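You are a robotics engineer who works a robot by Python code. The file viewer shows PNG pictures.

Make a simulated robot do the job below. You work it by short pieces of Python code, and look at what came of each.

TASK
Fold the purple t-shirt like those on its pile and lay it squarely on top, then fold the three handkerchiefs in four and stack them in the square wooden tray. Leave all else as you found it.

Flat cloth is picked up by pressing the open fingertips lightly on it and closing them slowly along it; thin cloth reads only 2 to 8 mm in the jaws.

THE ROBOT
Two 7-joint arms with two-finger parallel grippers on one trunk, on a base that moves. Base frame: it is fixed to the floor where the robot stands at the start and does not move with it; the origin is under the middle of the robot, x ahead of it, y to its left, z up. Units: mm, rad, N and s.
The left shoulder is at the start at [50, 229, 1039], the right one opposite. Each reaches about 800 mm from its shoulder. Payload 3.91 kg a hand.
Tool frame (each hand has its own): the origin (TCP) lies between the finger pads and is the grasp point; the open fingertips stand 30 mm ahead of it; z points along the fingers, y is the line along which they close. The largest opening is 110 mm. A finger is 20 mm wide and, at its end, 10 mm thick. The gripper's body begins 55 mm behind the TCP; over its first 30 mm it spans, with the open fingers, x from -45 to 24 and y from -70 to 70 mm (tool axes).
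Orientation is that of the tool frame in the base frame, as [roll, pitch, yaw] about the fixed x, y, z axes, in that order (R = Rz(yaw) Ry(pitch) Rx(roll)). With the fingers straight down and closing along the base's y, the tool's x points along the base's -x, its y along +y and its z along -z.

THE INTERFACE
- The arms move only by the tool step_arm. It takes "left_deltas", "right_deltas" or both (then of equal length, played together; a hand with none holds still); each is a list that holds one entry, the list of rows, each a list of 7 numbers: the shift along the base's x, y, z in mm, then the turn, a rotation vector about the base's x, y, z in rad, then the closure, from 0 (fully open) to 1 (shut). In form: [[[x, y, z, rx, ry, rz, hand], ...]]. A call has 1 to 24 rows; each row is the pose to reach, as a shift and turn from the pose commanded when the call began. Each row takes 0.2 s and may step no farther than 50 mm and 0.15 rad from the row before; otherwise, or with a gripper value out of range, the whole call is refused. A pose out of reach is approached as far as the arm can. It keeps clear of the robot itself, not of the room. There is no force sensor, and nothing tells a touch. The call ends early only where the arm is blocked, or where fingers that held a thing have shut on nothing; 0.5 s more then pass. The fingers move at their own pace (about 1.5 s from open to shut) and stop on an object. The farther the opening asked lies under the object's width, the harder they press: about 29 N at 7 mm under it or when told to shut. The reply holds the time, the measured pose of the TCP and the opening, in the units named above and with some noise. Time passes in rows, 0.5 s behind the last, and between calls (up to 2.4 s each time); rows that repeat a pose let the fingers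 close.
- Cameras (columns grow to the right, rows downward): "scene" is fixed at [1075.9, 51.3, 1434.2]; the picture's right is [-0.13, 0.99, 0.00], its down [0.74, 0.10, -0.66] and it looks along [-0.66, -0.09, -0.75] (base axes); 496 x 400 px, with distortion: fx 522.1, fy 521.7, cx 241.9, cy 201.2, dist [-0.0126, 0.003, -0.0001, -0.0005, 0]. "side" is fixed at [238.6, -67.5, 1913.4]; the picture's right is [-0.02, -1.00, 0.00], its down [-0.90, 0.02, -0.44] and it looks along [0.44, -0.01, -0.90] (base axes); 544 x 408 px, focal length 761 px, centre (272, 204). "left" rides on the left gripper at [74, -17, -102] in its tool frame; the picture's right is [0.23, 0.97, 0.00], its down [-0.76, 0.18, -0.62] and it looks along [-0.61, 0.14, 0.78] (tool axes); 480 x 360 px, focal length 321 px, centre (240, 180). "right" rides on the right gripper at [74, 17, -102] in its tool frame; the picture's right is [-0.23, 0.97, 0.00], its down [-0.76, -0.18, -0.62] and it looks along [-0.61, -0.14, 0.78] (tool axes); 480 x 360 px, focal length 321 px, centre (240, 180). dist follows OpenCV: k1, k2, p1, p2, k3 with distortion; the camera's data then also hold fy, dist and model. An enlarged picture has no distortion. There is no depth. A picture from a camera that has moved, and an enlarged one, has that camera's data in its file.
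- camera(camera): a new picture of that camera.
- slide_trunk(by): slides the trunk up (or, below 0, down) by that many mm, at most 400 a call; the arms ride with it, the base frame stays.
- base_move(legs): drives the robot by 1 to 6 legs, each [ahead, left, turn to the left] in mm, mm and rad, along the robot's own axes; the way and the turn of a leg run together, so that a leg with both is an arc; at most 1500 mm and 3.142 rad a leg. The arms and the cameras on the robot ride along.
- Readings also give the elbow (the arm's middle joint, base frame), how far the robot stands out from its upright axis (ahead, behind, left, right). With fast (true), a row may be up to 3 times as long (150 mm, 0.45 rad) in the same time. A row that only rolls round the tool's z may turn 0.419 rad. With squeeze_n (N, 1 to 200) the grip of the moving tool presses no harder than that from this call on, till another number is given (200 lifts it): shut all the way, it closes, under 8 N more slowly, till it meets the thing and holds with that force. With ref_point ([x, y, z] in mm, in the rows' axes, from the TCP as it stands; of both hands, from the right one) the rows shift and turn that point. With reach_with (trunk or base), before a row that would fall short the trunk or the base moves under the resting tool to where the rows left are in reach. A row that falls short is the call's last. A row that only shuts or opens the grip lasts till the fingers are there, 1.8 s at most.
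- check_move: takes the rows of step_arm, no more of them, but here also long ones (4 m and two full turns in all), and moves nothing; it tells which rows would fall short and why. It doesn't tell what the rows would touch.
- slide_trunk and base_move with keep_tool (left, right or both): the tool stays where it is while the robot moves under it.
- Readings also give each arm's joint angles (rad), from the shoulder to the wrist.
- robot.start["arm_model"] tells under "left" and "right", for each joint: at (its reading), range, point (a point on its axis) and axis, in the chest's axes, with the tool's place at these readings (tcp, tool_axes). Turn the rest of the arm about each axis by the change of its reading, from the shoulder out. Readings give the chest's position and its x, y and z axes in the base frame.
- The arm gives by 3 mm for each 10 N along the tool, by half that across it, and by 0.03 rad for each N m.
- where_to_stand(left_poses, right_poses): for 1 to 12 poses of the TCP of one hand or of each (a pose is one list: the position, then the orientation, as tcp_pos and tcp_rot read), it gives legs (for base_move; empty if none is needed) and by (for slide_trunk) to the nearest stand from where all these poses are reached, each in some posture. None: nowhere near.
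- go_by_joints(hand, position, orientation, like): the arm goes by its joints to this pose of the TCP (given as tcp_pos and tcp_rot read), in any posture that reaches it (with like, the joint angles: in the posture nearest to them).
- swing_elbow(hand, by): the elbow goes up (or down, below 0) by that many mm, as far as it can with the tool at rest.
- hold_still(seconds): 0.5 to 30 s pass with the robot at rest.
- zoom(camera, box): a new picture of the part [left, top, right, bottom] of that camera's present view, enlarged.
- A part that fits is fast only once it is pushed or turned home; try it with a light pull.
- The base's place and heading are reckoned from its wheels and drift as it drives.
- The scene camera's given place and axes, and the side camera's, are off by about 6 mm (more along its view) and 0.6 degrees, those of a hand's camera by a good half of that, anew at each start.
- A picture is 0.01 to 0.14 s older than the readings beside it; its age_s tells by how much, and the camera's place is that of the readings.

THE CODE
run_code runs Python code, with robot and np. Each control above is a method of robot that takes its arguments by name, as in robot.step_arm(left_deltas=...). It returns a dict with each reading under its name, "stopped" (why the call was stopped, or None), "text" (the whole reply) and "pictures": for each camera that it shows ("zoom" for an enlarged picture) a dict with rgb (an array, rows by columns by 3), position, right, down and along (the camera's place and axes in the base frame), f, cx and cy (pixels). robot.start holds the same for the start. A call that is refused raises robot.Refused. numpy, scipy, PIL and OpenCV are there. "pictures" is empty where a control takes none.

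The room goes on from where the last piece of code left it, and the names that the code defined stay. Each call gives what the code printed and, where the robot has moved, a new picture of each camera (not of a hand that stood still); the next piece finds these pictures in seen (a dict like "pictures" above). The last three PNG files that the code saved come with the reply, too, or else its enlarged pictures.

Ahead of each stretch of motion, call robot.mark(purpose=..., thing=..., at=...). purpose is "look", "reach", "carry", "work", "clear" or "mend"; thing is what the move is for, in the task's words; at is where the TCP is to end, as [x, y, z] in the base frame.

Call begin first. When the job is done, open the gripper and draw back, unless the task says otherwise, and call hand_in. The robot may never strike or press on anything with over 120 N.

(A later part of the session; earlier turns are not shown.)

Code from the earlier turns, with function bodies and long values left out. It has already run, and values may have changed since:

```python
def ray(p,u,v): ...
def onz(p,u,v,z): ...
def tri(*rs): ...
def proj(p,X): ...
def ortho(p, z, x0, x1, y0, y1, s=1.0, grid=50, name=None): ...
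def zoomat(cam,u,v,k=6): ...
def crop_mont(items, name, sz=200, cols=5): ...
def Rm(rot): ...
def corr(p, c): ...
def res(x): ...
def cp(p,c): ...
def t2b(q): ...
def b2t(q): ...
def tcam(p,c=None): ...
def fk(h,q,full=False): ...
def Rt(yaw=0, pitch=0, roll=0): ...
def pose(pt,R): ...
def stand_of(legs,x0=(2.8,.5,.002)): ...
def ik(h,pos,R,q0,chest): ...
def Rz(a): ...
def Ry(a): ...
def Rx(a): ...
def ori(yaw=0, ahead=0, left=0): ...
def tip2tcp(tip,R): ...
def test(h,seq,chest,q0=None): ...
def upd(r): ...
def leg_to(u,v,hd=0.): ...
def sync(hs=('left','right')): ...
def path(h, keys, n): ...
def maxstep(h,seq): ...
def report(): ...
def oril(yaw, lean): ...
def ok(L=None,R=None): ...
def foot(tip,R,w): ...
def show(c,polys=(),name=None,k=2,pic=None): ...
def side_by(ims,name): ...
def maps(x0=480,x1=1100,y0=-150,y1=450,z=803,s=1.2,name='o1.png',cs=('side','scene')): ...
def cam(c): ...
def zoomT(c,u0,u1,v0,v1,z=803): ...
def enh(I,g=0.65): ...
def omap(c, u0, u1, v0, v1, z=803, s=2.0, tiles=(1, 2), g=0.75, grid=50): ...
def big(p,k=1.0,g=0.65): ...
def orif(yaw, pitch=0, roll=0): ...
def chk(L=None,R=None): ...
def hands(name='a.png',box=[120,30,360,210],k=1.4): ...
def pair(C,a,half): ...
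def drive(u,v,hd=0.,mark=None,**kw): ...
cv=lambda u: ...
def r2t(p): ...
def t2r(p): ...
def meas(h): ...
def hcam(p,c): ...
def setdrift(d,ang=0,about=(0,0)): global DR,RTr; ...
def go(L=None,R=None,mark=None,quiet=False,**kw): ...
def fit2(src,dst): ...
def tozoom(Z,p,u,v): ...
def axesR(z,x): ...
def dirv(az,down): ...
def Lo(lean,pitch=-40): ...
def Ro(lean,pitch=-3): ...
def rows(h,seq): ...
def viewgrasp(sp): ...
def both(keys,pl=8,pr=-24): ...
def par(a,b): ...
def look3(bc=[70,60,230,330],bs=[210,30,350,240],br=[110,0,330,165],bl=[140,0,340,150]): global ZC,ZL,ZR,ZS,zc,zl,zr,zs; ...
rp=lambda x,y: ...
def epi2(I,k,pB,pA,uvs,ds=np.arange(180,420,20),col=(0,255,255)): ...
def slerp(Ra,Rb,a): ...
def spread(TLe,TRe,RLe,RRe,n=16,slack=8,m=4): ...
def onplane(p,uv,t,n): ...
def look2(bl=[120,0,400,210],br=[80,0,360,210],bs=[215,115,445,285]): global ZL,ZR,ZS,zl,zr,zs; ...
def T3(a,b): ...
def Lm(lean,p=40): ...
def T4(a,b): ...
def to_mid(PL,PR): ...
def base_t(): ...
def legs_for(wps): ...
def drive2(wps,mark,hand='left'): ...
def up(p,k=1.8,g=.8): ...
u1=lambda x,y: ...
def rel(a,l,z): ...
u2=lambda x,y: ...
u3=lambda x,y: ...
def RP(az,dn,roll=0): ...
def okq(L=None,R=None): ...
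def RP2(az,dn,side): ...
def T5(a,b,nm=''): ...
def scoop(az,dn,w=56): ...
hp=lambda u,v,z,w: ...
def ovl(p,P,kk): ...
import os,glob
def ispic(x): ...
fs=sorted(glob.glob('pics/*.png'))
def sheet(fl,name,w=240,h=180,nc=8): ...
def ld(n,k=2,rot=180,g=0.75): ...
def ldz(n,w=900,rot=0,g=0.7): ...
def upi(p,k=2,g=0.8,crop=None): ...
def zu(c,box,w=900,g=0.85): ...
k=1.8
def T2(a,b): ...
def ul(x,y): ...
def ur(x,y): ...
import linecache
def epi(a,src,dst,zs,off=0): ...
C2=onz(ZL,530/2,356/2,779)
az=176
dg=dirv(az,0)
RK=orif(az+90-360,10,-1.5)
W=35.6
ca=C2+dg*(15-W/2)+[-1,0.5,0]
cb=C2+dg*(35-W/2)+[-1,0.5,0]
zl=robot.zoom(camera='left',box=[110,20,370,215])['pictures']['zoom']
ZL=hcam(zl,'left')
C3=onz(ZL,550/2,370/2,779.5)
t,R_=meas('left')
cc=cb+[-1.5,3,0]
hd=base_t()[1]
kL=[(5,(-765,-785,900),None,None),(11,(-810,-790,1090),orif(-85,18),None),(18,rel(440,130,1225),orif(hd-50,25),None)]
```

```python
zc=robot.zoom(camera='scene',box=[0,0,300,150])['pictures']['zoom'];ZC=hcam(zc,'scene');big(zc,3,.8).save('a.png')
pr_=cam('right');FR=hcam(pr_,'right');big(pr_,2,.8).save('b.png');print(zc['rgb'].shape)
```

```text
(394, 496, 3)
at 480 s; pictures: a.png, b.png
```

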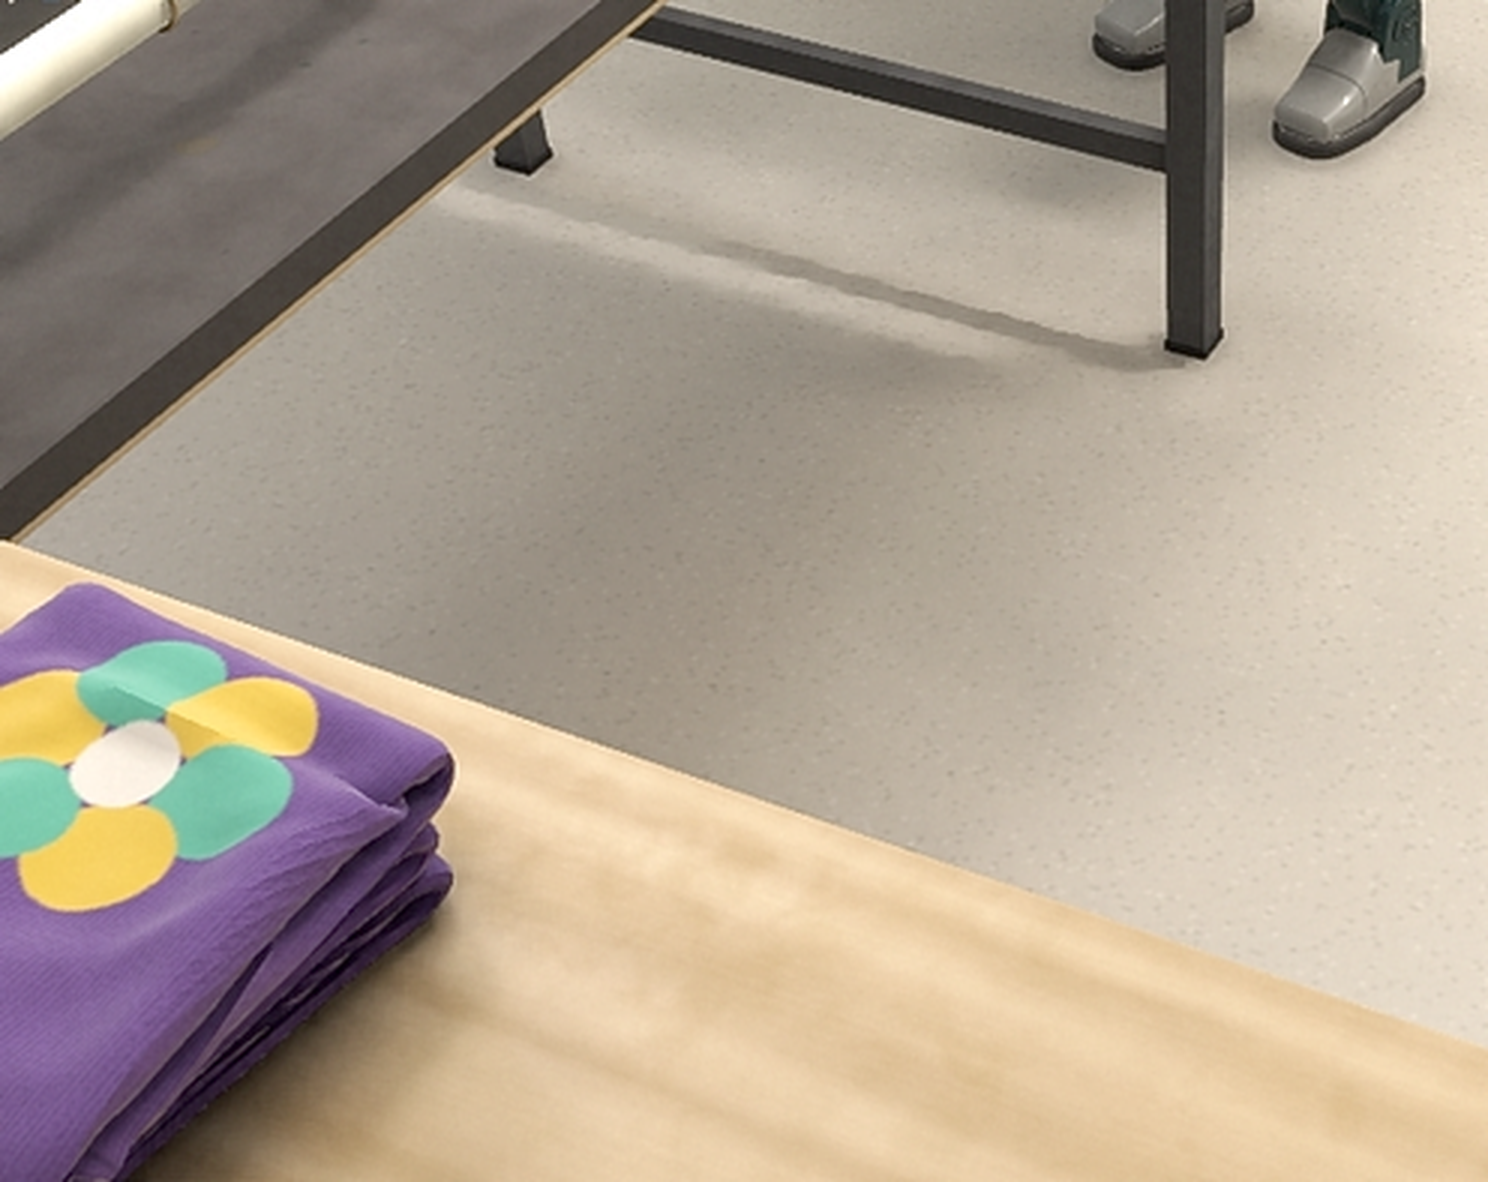

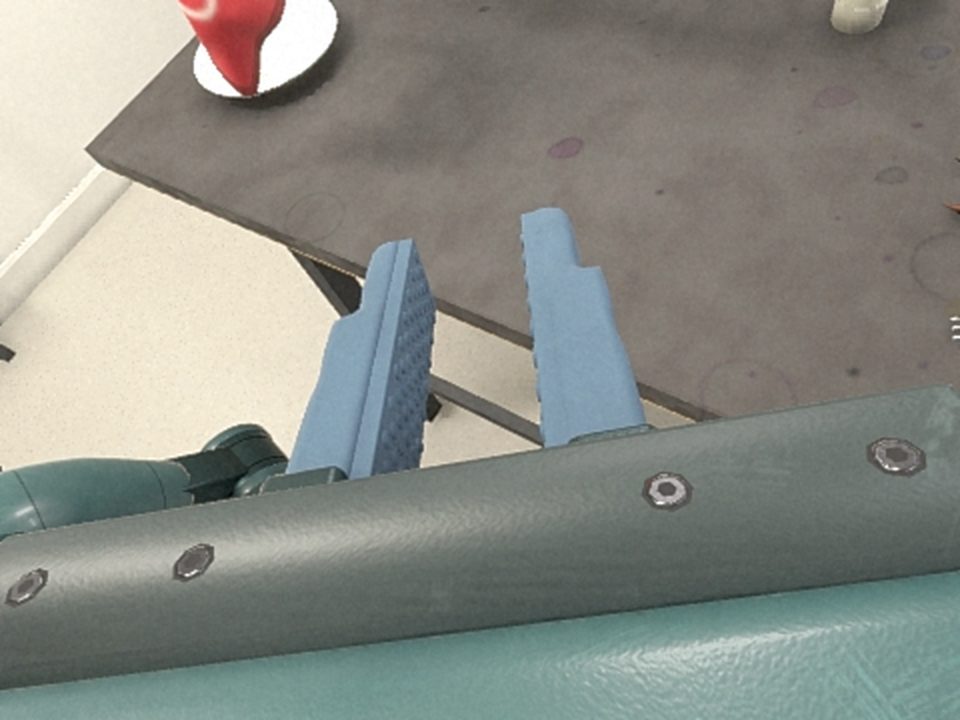

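```python
print('true edge',onz(ZC,0/3,512/3,779),onz(ZC,603/3,0/3,779))
print('true legs',onz(ZC,1193/3,343/3,0),onz(ZC,524/3,158/3,0))
print('hand: corner',onz(FR,87/2,150/2,779),'end',onz(FR,720/2,415/2,779),'left edge',onz(FR,190/2,42/2,779),'leg',onz(FR,430/2,408/2,0))
print('tip of cloth',onz(FR,248/2,96/2,840),onz(FR,248/2,96/2,870),onz(FR,248/2,96/2,855))
```

```text
true edge [ 446.8 -414.2  779. ] [ -11.1 -426.2  779. ]
true legs [-904.6 -503.7    0. ] [ -912.1 -1271.7     0. ]
hand: corner [-939.2 -494.7  779. ] end [ -953.6 -1086.5   779. ] left edge [-790.6 -498.8  779. ] leg [-844.9 -556.1    0. ]
tip of cloth [-879.6 -699.4  840. ] [-902.2 -740.5  870. ] [-890.9 -719.9  855. ]
at 480 s; pictures: none, as the robot has not moved
```

```python
setdrift((-45,80),1.8,(-939,-495));print(base_t())
drive2([(-1360,-260,-6),(-1130,20,0),(-700,50,0),(120,-20,0)],('carry','red handkerchief'))
```

```text
(array([-1345.9,  -616.4,     0. ]), np.float64(-17.953457053383506))
stand (array([ 82.1, -35. ,   0. ]), np.float64(-1.7387514511812077)) None
left tip [ 525.    78.6 1224.2] err [0. 0. 0.] rot err 0.0 w 1.8 q [2.334, 0.738, -1.614, 1.642, 2.14, -1.546, 0.136]
right tip [ 443.  -283.9 1009.4] err [0. 0. 0.] rot err 0.0 w 23.9 q [2.192, 1.93, -2.189, 2.368, -1.054, 0.71, -0.749]
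at 492 s; pictures: scene, right, left, side
```

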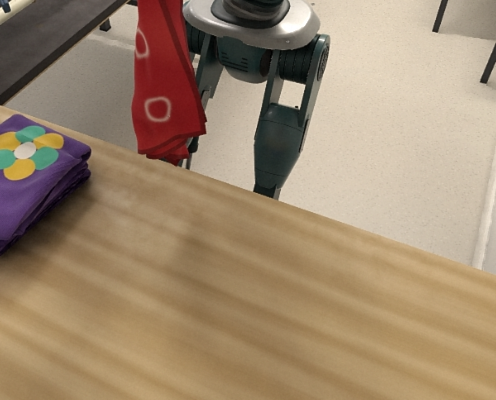

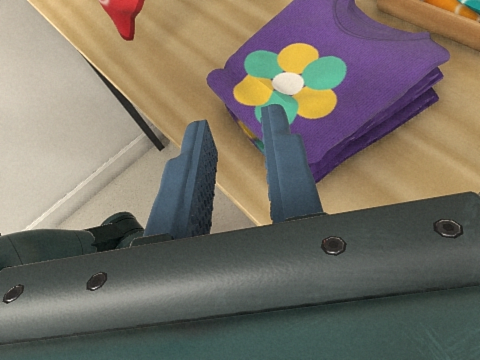

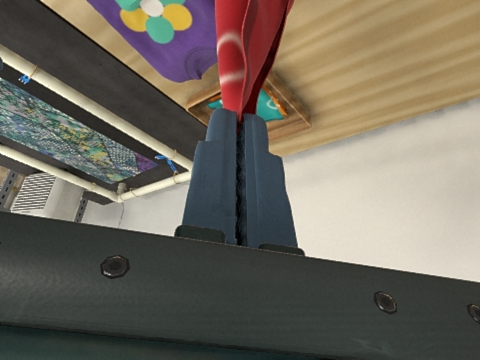

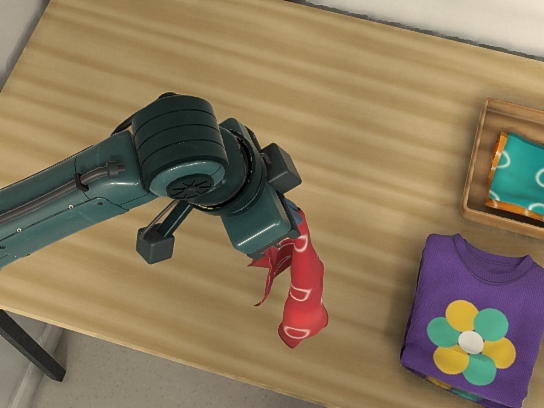

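```python
P_={c:cam(c) for c in('left','right','side','scene')};H_={c:hcam(P_[c],c) for c in P_}
def cen(c,x,y,r=14):
    im=P_[c]['rgb'].astype(float);ys,xs=np.mgrid[0:im.shape[0],0:im.shape[1]];m=((xs-x)**2+(ys-y)**2<(r*1.6)**2)
    mn=im.min(2);mx=im.max(2);w=m&(mn>0.72*mx)&(mn>0.75*np.percentile(mn[m],95));return xs[w].mean()+.5,ys[w].mean()+.5
fc={'right':cen('right',289,84),'left':cen('left',152,7,10),'side':cen('side',470,342,11),'scene':cen('scene',24,152,10)};print(fc)
Xt,e=tri(ray(H_['side'],*fc['side']),ray(H_['scene'],*fc['scene']));print('true',Xt,e)
for c in fc: print(c,onz(H_[c],*fc[c],Xt[2]))
side_by([big(P_['left'],1.8,.8),big(P_['right'],1.8,.8)],'a.png')
```

```text
{'right': (np.float64(288.87291280148423), np.float64(82.99536178107607)), 'left': (np.float64(152.94951140065146), np.float64(7.789902280130293)), 'side': (np.float64(471.1371882086168), np.float64(342.2142857142857)), 'scene': (np.float64(25.251851851851853), np.float64(150.92962962962963))}
true [ 604.8 -184.2  864.3] [0.1, 0.1]
right [ 570.3 -180.1  864.3]
left [ 569.1 -178.8  864.3]
side [ 604.7 -184.1  864.3]
scene [ 604.9 -184.3  864.3]
at 495 s; pictures: a.png
```

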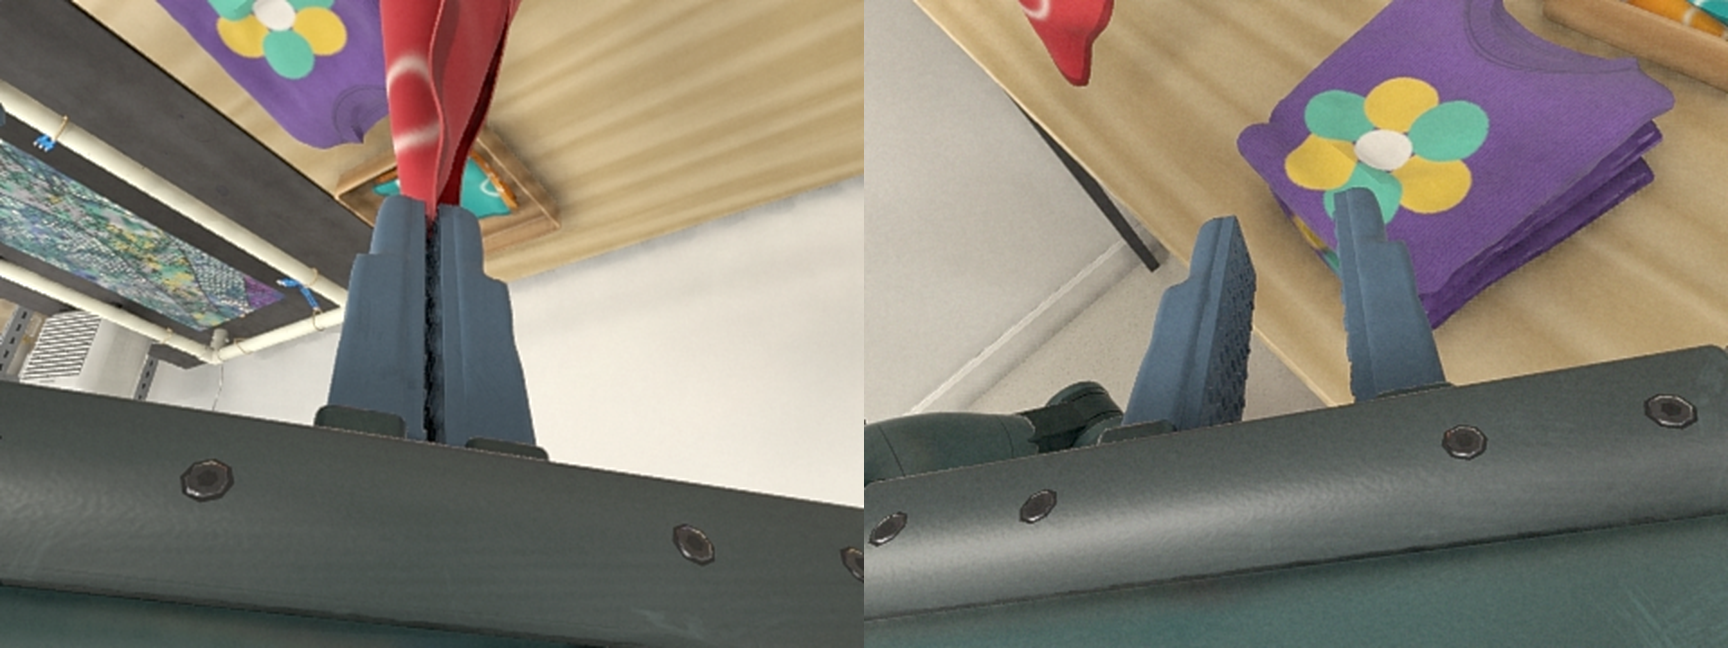

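```python
R_=H_['right'];L_=H_['left']
p1=onz(R_,(925-864)/k,2/k,800);p2=onz(R_,(1345-864)/k,400/k,800);print(p1,p2,np.degrees(np.arctan2(-(p1-p2)[0],(p1-p2)[1])))
p3=onz(L_,510/k,280/k,800);p4=onz(L_,862/k,177/k,800);print(p3,p4,np.degrees(np.arctan2(-(p4-p3)[0],(p4-p3)[1])))
p5=onz(L_,112/k,3/k,800);p6=onz(L_,335/k,194/k,800);print(p5,p6,np.degrees(np.arctan2((p6-p5)[1],(p6-p5)[0])))
print('tray far-left rim',onz(L_,560/k,226/k,835),'near-right',onz(L_,334/k,192/k,835))
big(robot.zoom(camera='right',box=[20,0,280,230])['pictures']['zoom'],2.5,.8).save('a.png')
```

```text
[454.6 457.6 800. ] [ 452.3 -253.8  800. ] -0.18354556027492258
[1116.9 -301.   800. ] [1136.7  176.2  800. ] -2.3674736011753996
[ 482.  -353.3  800. ] [ 804.2 -384.4  800. ] -5.519186925890463
tray far-left rim [ 991.5 -140.   835. ] near-right [ 775.7 -345.   835. ]
at 496 s; pictures: a.png
```

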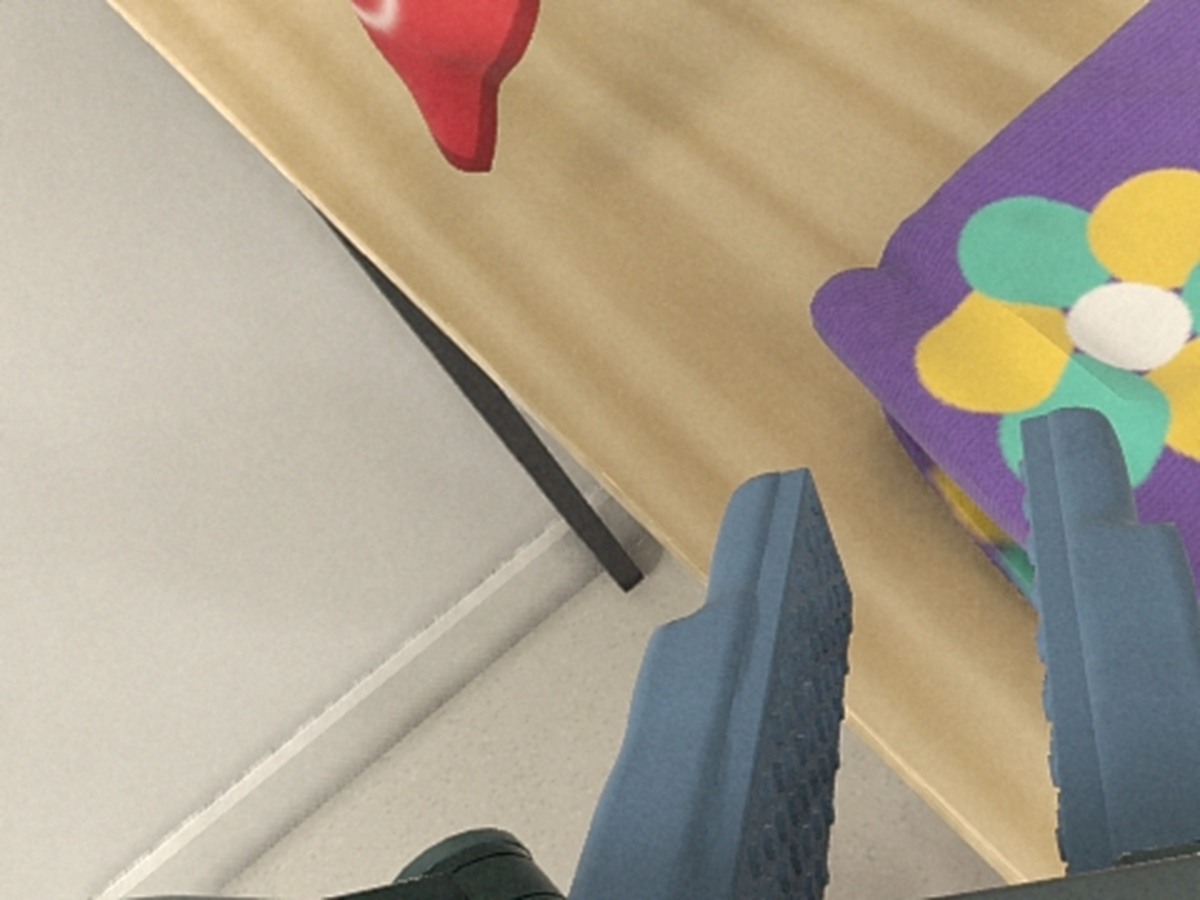

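```python
zz=robot.zoom(camera='right',box=[20,0,280,230])['pictures']['zoom'];ZZ=hcam(zz,'right')
q1=onz(ZZ,112/2.5,0/2.5,800);q2=onz(ZZ,1008/2.5,878/2.5,800);q3=onz(ZZ,565/2.5,440/2.5,800);print(q1,q3,q2,np.degrees(np.arctan2(-(q1-q2)[0],(q1-q2)[1])))
S_=H_['side'];s1=onz(S_,60,323,800);s2=onz(S_,330,390,800);print('side edge',s1,s2)
C_=H_['scene'];print('scene edge',onz(C_,100,139.5,800),onz(C_,480,264,800))
```

```text
[448.3 474.7 800. ] [445.9  -4.9 800. ] [ 443.1 -247.8  800. ] -0.4168060537674092
side edge [480.8 397.3 800. ] [499.4 -13.5 800. ]
scene edge [ 479.  -145.4  800. ] [470.9 515.  800. ]
at 496 s; pictures: 1021_zoom.png
```

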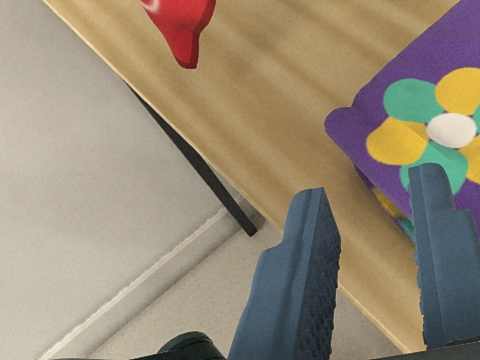

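```python
setdrift((35.3,-4.7),0.5,(570,-179.5));print(base_t())
drive2([(327,-108,0.5)],('carry','red handkerchief'))
```

```text
(array([116.1, -44. ,   0. ]), np.float64(-1.238751451181207))
stand (array([ 314.9, -105.4,    0. ]), np.float64(0.8811923908028407)) None
left tip [ 755.3   25.8 1224.7] err [0. 0. 0.] rot err 0.0 w 1.8 q [2.334, 0.738, -1.614, 1.642, 2.14, -1.546, 0.136]
right tip [ 688.6 -339.8 1010. ] err [0. 0. 0.] rot err 0.0 w 23.9 q [2.192, 1.93, -2.189, 2.37, -1.056, 0.71, -0.747]
at 498 s; pictures: scene, right, left, side
```

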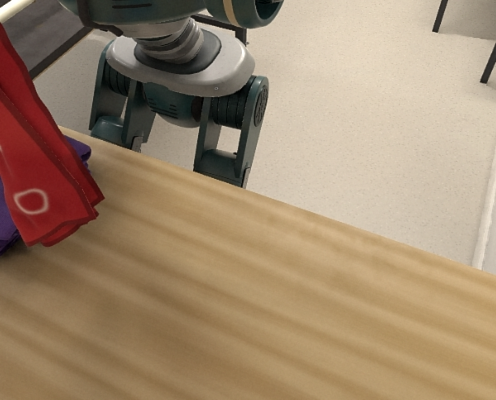

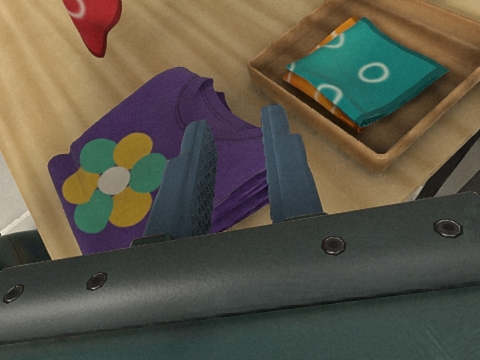

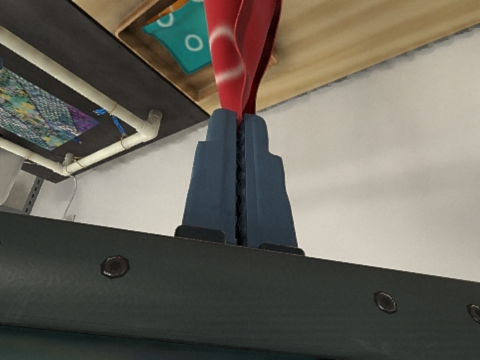

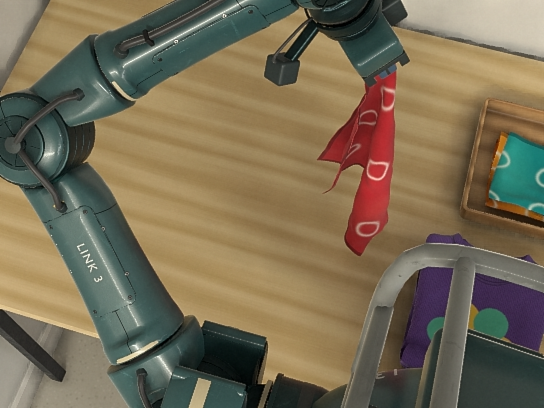

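```python
P_={c:cam(c) for c in('left','right')};H_={c:hcam(P_[c],c) for c in P_}
f_=cen('right',114,180);print('flower',onz(H_['right'],*f_,864.3),'true',Xt)
print('tray rim corners',onz(H_['right'],248,66,835),onz(H_['right'],382,165,835))
zc=robot.zoom(camera='scene',box=[0,20,180,260])['pictures']['zoom'];zs=robot.zoom(camera='side',box=[290,55,430,265])['pictures']['zoom']
ZC,ZS=hcam(zc,'scene'),hcam(zs,'side');side_by([big(zc,2.2,.7),big(zs,2.2,.7)],'a.png');print(zc['rgb'].shape,zs['rgb'].shape)
```

```text
flower [ 603.3 -184.2  864.3] true [ 604.8 -184.2  864.3]
tray rim corners [ 817.2 -148.1  835. ] [ 814.3 -357.3  835. ]
(394, 496, 3) (408, 544, 3)
at 501 s; pictures: none, as the robot has not moved
```

View /workdir/runs/start0/a.png

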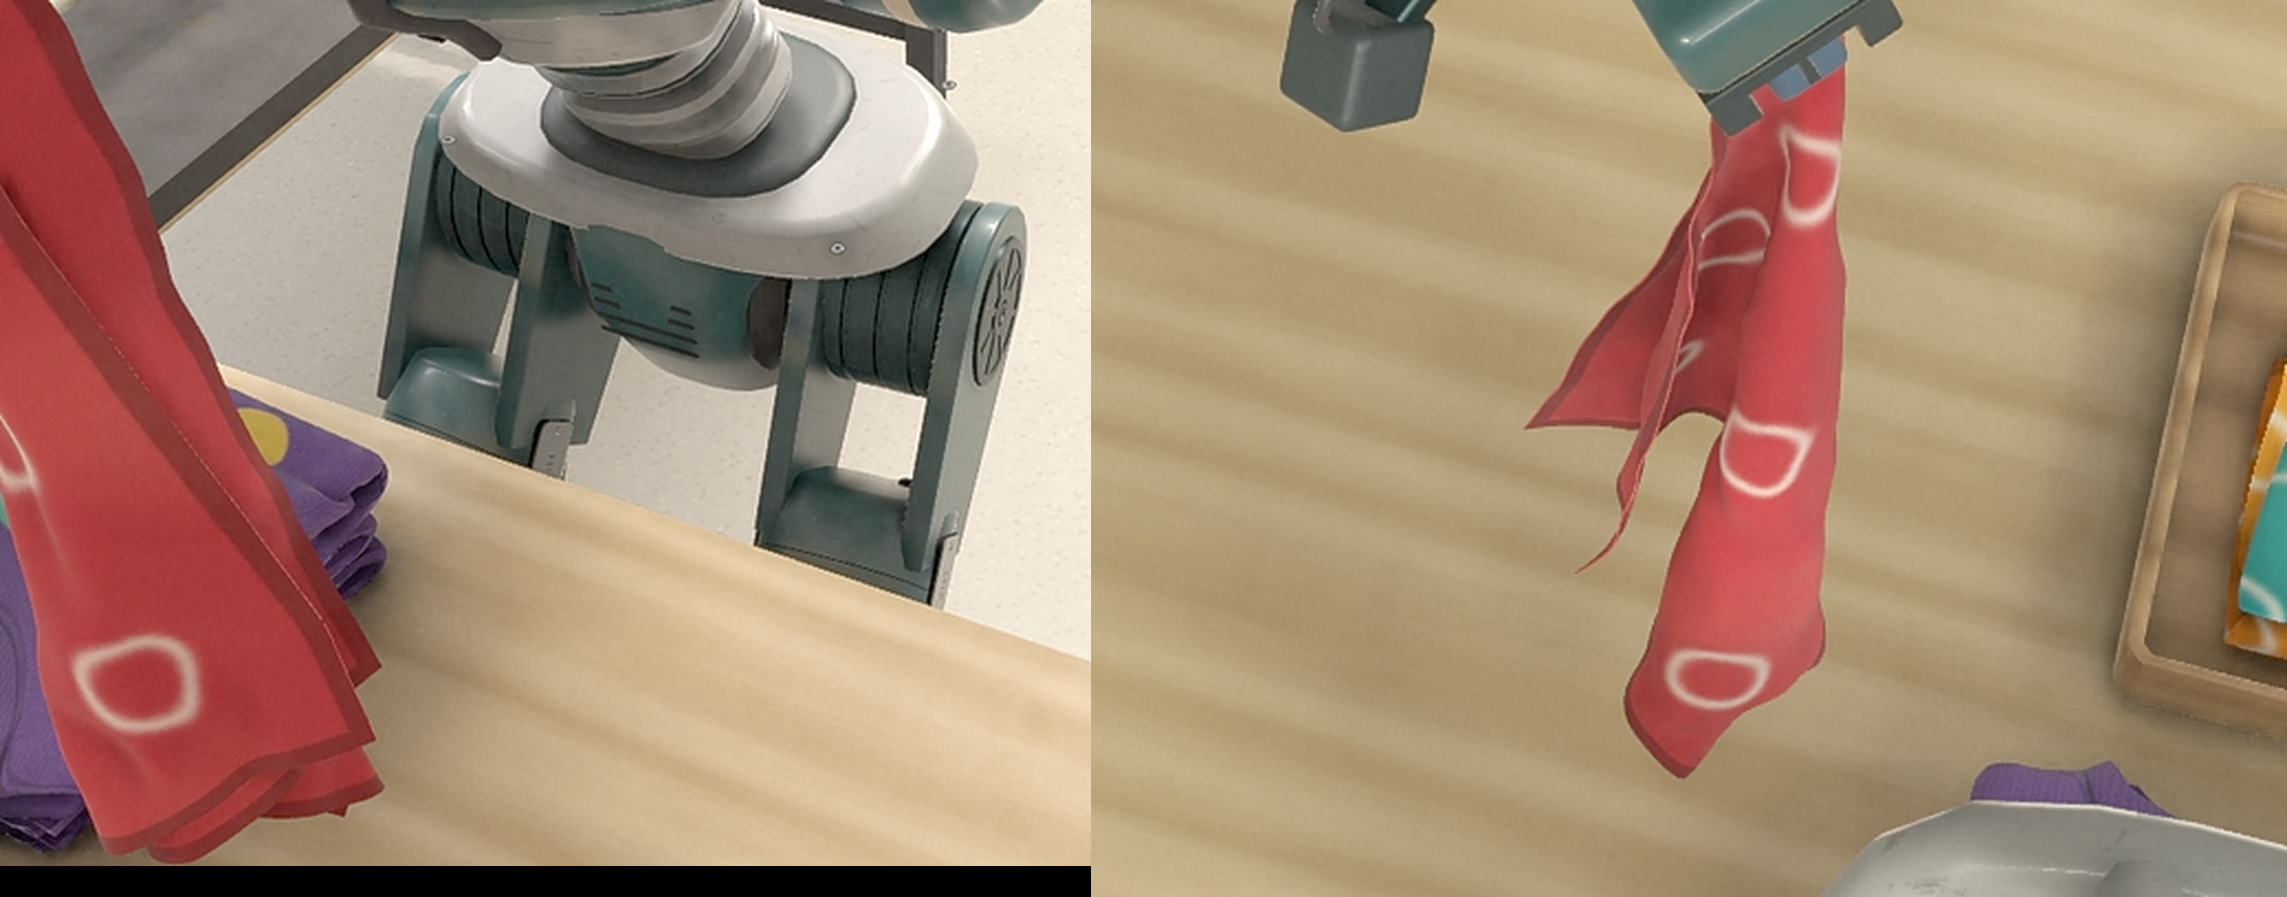

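```python
def T4(sc,sd): X,e=tri(ray(ZC,sc[0]/2.2,sc[1]/2.2),ray(ZS,(sd[0]-1091)/2.2,sd[1]/2.2));return X.round(1),e
TLp,RLp=meas('left');print(TLp,RLp.round(2))
for a in((376,740),(382,667)):
    for b in((1524,429),(1576,573)): X,e=T4(a,b);print(a,b,X,e,'rel tool',((X-TLp)@RLp).round(),np.linalg.norm(X-TLp).round())
print('bottom',T4((346,815),(1686,778)))
def curve(scpts,sdpts):
    sd=np.array(sdpts,float);t=np.linspace(0,len(sd)-1,200);S=np.stack([np.interp(t,range(len(sd)),sd[:,i]) for i in(0,1)],1)
    for a in scpts:
        r_=[T4(a,b) for b in S];i=np.argmin([e[0] for _,e in r_]);print('  ',a,r_[i],S[i].round())
print('hem 1');curve([(340,655),(280,560),(200,450),(100,320),(10,200)],[(1524,429),(1560,390),(1590,335),(1650,270),(1700,195),(1712,160),(1712,120)])
print('low 1');curve([(330,745),(280,752),(230,790)],[(1524,429),(1580,426),(1640,428),(1700,411),(1725,420)])
print('hem 2');curve([(350,615),(290,510),(225,380),(165,255),(110,120)],[(1576,573),(1605,552),(1625,525),(1645,455),(1670,380),(1695,300),(1690,240),(1712,175),(1712,120)])
```

```text
[ 755.3   25.8 1224.7] [[-0.6  0.8  0.3]
 [ 0.7  0.7 -0.3]
 [-0.4 -0.  -0.9]]
(376, 740) (1524, 429) [760.3  81.3 993.6] [0.1, 0.1] rel tool [132.  40. 193.] 238.0
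(376, 740) (1576, 573) [736.6  54.2 952.3] [0.7, 0.7] rel tool [145.   5. 233.] 274.0
(382, 667) (1524, 429) [ 748.6   79.9 1014. ] [0.3, 0.3] rel tool [130.  30. 172.] 218.0
(382, 667) (1576, 573) [724.4  53.3 975.6] [0.2, 0.2] rel tool [142.  -5. 209.] 252.0
bottom (array([717.9,   2.3, 858.5]), [0.6, 0.6])
hem 1
   (340, 655) (array([ 755.8,   73.4, 1023.7]), [0.0, 0.0]) [1551.  400.]
   (280, 560) (array([ 757.6,   65.3, 1061.3]), [0.0, 0.0]) [1588.  339.]
   (200, 450) (array([ 759.2,   52.7, 1098.6]), [0.0, 0.0]) [1642.  279.]
   (100, 320) (array([ 763.9,   41.4, 1141. ]), [0.0, 0.0]) [1700.  194.]
   (10, 200) (array([ 767.4,   39.2, 1176.5]), [4.4, 4.4]) [1712.  120.]
low 1
   (330, 745) (array([766.3,  68.3, 991.3]), [0.0, 0.0]) [1568.  427.]
   (280, 752) (array([772.8,  53.6, 987.4]), [0.0, 0.0]) [1616.  427.]
   (230, 790) (array([785. ,  41. , 976.2]), [0.1, 0.1]) [1660.  422.]
hem 2
   (350, 615) (array([723.6,  45.6, 996. ]), [0.0, 0.0]) [1605.  552.]
   (290, 510) (array([ 727.5,   40.1, 1043.3]), [0.1, 0.1]) [1640.  474.]
   (225, 380) (array([ 731.2,   37.1, 1095.1]), [0.1, 0.1]) [1671.  378.]
   (165, 255) (array([ 734.2,   35.7, 1138.4]), [0.0, 0.0]) [1694.  291.]
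   (110, 120) (array([ 737.6,   38.2, 1180.6]), [0.0, 0.0]) [1706.  194.]
at 501 s; pictures: none, as the robot has not moved
```

```python
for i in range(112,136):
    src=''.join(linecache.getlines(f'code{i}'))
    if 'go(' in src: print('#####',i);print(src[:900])
sel=[f for f in fs if 593<=int(os.path.basename(f)[:3])<=642]
sheet(sel[:35],'a.png',w=280,h=210,nc=7);sheet(sel[35:],'b.png',w=280,h=210,nc=7)
side_by([ldz('733_zoom',700),ldz('734_zoom',700)],'c.png')
```

```text
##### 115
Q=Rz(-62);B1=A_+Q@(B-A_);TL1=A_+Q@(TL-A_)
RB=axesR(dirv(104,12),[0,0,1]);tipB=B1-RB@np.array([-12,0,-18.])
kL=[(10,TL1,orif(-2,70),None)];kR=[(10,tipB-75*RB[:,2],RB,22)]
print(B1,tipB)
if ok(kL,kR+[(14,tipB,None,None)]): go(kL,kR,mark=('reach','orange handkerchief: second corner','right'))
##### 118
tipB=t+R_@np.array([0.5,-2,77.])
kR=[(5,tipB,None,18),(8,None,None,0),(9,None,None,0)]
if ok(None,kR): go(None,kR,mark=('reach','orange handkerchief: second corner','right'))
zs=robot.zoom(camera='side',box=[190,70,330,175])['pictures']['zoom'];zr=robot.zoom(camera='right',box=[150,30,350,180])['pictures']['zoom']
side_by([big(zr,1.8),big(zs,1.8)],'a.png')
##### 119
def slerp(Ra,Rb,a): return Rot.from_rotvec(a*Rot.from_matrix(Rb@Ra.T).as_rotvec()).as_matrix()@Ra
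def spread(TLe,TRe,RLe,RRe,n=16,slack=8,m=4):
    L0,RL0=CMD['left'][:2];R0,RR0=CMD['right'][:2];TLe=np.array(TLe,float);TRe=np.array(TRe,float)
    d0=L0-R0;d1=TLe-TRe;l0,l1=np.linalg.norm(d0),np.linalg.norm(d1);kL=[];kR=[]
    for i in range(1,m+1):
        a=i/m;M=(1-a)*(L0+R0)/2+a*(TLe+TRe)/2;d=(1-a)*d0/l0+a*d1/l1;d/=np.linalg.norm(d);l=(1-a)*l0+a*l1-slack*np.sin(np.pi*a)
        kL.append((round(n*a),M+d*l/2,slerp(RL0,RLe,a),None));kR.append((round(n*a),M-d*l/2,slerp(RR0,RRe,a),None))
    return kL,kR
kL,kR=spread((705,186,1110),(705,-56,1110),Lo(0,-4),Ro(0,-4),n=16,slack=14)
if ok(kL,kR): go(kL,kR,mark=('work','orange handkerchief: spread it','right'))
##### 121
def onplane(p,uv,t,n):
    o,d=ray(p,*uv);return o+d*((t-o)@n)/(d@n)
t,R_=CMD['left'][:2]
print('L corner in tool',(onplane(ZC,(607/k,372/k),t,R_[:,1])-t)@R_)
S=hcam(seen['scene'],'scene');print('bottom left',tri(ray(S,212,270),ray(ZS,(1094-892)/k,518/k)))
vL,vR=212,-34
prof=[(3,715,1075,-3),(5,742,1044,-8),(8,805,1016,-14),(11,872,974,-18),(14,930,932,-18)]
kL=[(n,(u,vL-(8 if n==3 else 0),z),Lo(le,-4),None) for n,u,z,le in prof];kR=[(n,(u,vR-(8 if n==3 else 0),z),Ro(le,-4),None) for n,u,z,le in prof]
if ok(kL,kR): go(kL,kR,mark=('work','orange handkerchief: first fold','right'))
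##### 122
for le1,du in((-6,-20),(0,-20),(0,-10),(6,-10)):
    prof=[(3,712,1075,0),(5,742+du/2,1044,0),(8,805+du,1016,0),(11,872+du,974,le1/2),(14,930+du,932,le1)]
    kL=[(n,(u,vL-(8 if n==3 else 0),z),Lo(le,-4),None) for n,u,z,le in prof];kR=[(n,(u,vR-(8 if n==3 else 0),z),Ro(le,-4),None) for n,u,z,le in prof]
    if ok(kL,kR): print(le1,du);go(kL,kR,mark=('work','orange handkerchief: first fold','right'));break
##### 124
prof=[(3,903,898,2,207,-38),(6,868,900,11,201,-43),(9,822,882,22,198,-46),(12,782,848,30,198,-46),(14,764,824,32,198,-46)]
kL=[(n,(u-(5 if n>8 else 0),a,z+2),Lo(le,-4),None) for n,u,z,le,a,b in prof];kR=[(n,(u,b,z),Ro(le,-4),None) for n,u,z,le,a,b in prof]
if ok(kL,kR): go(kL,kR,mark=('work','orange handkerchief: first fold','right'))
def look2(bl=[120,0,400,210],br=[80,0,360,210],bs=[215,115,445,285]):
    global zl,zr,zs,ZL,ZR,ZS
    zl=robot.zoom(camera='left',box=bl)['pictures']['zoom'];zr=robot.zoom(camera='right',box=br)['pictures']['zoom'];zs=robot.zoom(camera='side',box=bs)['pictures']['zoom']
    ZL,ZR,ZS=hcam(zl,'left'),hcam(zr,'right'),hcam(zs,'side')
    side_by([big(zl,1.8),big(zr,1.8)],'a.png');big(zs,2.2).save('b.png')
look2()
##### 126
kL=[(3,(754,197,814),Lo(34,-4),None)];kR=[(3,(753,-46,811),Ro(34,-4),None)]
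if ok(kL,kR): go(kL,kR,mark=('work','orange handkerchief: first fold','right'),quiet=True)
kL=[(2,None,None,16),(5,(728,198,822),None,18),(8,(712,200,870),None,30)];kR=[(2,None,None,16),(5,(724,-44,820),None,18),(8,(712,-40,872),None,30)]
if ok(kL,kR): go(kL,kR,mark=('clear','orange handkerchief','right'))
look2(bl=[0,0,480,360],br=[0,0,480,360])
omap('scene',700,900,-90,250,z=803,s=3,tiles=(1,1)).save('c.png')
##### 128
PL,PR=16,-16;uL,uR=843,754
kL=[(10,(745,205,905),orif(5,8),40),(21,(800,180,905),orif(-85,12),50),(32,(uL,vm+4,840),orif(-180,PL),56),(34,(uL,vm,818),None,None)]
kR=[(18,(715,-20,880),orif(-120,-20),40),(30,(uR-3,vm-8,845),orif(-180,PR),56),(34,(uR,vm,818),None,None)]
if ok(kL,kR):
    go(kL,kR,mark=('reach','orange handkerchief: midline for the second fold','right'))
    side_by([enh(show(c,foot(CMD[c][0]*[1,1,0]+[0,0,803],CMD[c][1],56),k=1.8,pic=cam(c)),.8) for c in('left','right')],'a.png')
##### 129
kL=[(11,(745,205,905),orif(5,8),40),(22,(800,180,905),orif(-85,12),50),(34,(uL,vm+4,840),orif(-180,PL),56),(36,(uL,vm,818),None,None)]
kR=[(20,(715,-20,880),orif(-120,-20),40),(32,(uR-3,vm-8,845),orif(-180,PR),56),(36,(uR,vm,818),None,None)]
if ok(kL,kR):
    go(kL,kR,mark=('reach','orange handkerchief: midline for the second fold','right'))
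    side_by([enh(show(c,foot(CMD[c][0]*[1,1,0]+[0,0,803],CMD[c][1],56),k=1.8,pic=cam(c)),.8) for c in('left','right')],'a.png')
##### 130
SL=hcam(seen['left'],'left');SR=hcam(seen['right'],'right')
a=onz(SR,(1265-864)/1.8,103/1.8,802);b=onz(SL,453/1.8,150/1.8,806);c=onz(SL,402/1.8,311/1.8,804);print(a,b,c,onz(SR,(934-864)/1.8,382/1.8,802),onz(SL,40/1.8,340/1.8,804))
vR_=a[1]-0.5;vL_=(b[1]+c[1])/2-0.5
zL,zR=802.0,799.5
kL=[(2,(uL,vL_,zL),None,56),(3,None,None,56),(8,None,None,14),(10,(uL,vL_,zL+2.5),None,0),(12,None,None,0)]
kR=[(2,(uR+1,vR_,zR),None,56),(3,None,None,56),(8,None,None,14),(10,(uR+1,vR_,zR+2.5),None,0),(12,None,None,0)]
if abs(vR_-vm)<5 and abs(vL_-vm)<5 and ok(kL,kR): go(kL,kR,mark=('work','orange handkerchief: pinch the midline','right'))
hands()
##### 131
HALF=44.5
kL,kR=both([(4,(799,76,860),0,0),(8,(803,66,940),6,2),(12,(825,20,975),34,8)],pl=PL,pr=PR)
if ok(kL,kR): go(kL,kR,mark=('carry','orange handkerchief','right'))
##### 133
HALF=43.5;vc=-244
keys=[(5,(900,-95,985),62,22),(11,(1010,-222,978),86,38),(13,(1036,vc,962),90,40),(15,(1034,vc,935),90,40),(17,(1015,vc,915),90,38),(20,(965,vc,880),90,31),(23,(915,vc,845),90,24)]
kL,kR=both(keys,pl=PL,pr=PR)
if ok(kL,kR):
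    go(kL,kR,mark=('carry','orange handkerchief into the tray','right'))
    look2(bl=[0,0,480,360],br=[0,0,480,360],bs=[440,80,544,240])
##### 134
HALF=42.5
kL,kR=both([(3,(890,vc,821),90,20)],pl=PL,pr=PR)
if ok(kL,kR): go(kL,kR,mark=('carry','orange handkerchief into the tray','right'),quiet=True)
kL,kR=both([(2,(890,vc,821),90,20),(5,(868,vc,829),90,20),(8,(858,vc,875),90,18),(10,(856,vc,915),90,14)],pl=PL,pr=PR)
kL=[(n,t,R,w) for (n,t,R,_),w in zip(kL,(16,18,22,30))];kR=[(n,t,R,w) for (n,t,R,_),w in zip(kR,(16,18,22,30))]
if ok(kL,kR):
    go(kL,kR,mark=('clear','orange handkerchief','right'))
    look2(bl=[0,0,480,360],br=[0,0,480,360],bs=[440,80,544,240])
at 501 s; pictures: a.png, b.png, c.png
```

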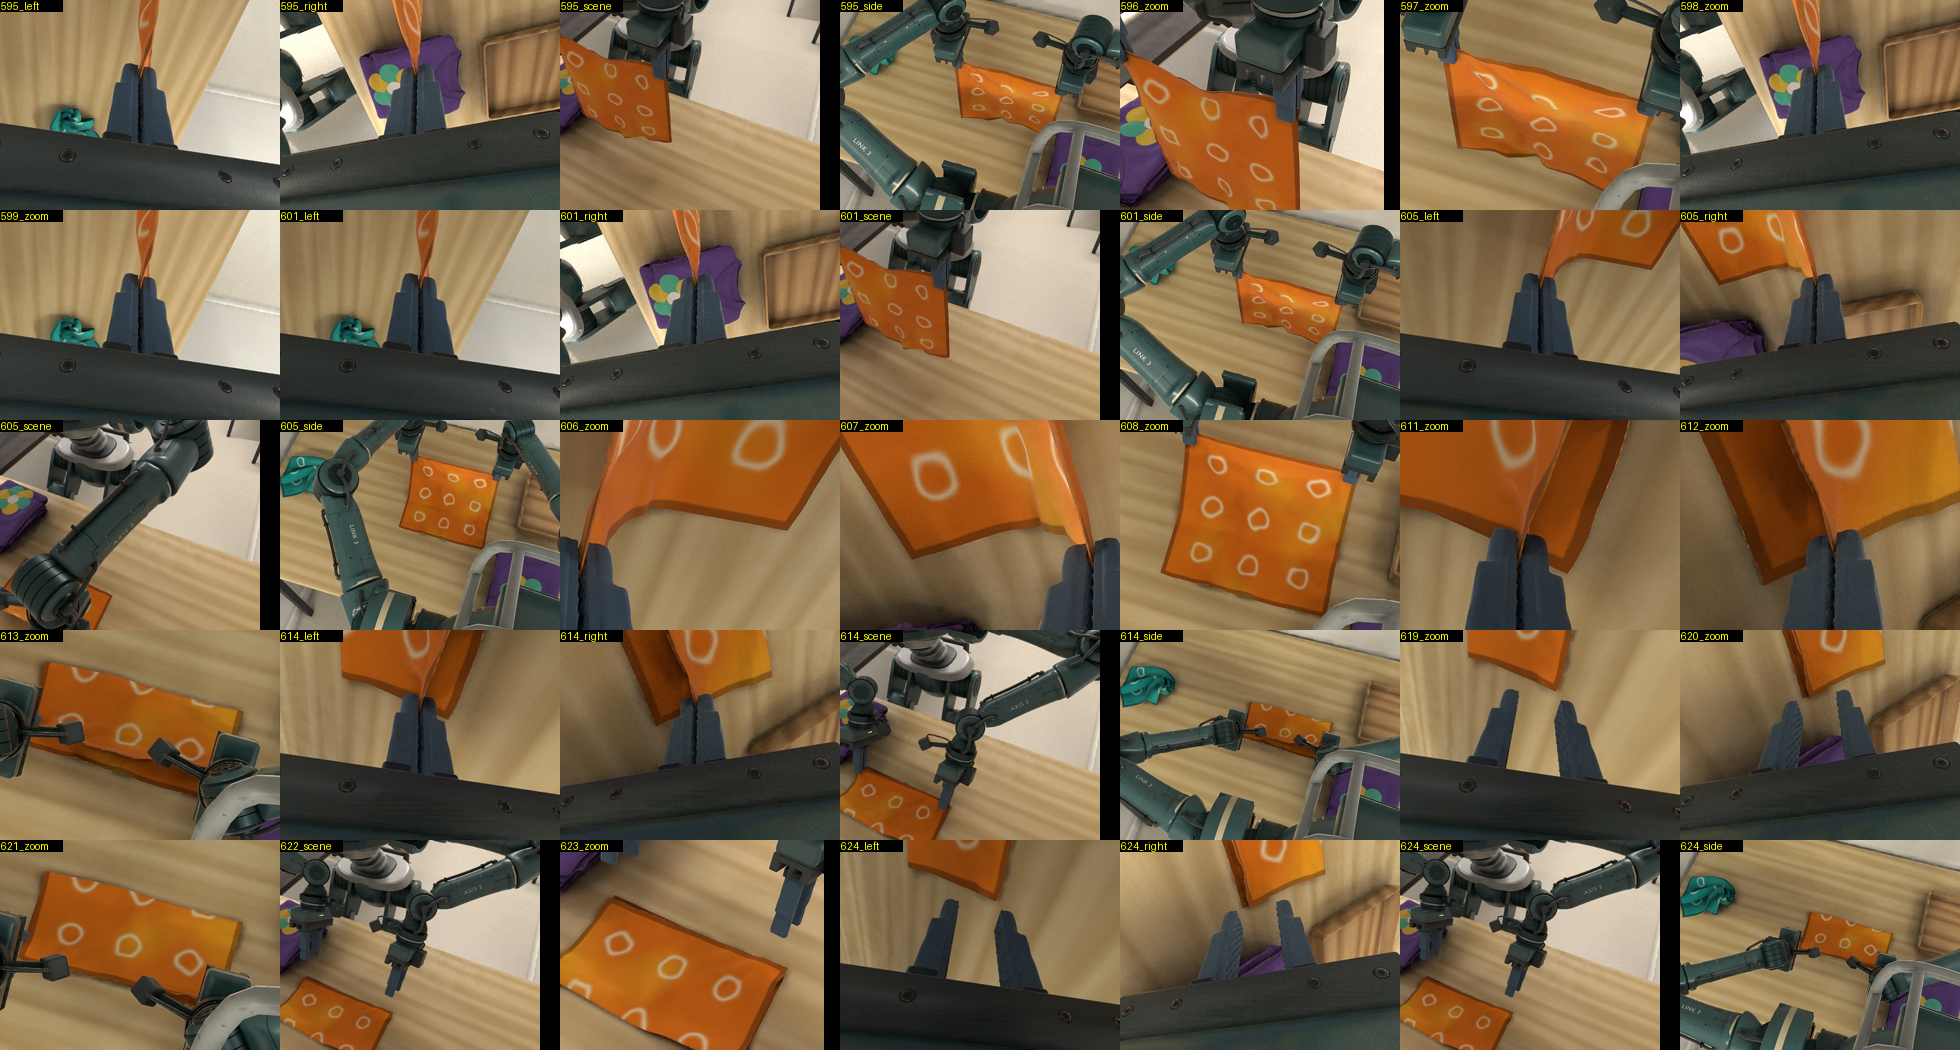

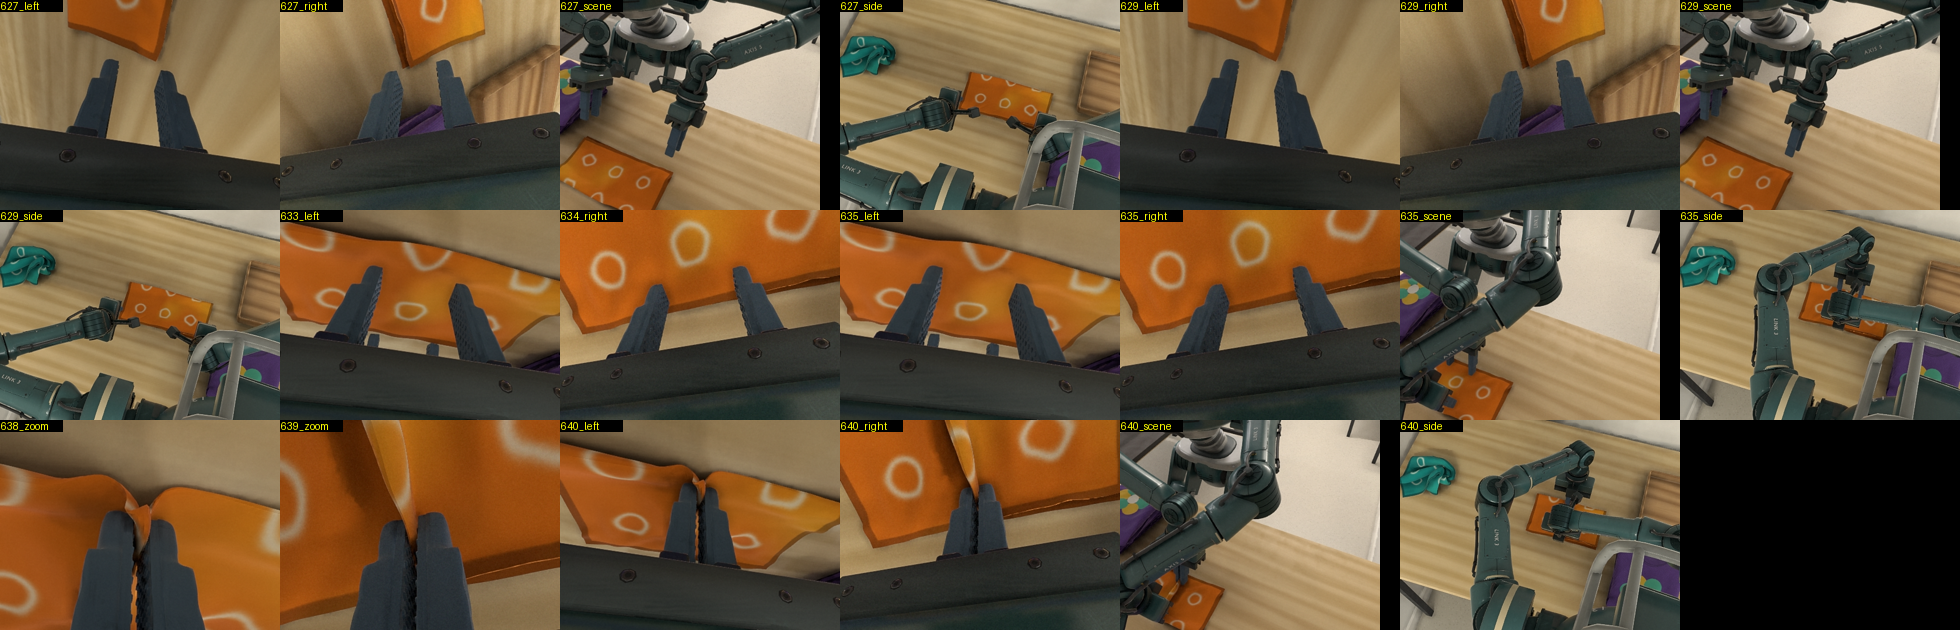

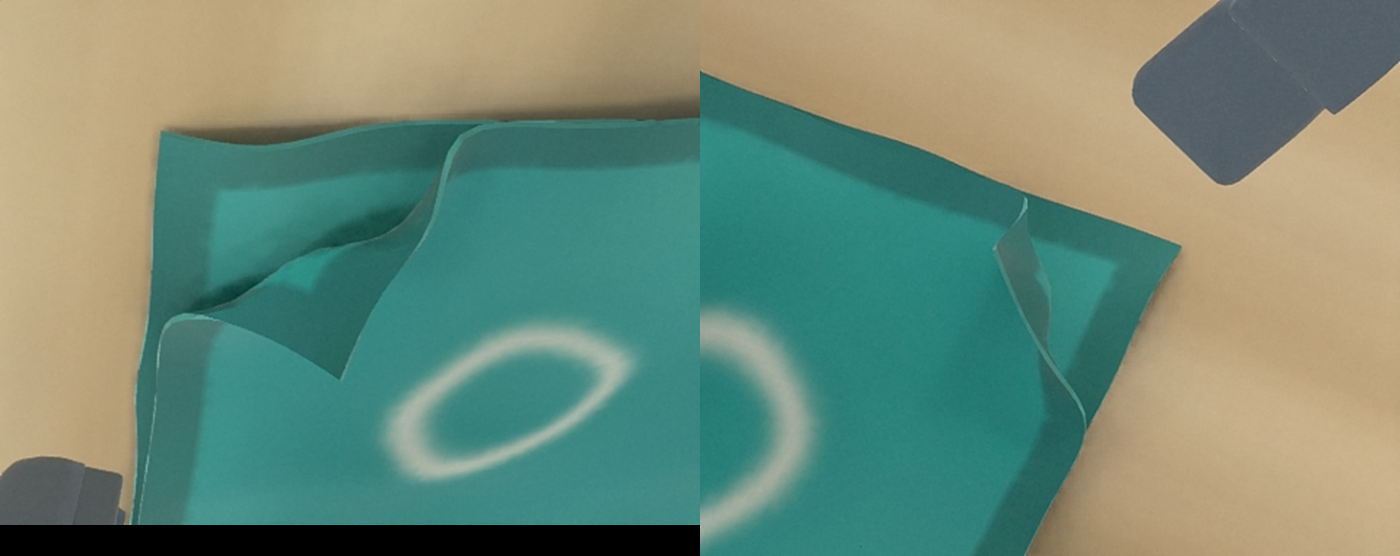

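```python
yaw0=np.degrees(np.arctan2(-RLp[1,0],-RLp[0,0]));print(yaw0)
P2=np.array([724.4,53.3,975.6]);TL=np.array([765,200,1225.]);dq=72;Q=Rz(dq);C1=TL+Q@(P2-TLp)
RB=axesR(dirv(74,10),[0,0,1]);tipB=C1-RB@np.array([-12,0,-18.])
kL=[(11,TL,Q@RLp,None)];kR=[(15,tipB-90*RB[:,2],RB,22)]
print(C1,tipB)
if ok(kL,kR+[(19,tipB,None,None)]):
    go(kL,kR,mark=('reach','red handkerchief: second corner','right'))
    robot.hold_still(seconds=1.0) if 0 else None
```

```text
-49.45845857109187
[729.3 179.1 975.9] [734.7 198.2 984.6]
left tip [ 765.4  199.9 1225.5] err [ 0.4 -0.1  0.5] rot err 0.2 w 1.8 q [2.527, 0.901, -1.845, 1.686, 1.808, -1.801, 1.091]
right tip [ 710.5  113.1 1000.4] err [0.2 0.1 0.1] rot err 0.2 w 23.9 q [1.004, 0.236, -1.319, 1.93, -2.642, 0.524, 0.56]
elbows [ 485.8  353.6 1293.9] [ 632.5 -386.6  968. ]
at 506 s; pictures: scene, right, left, side
```

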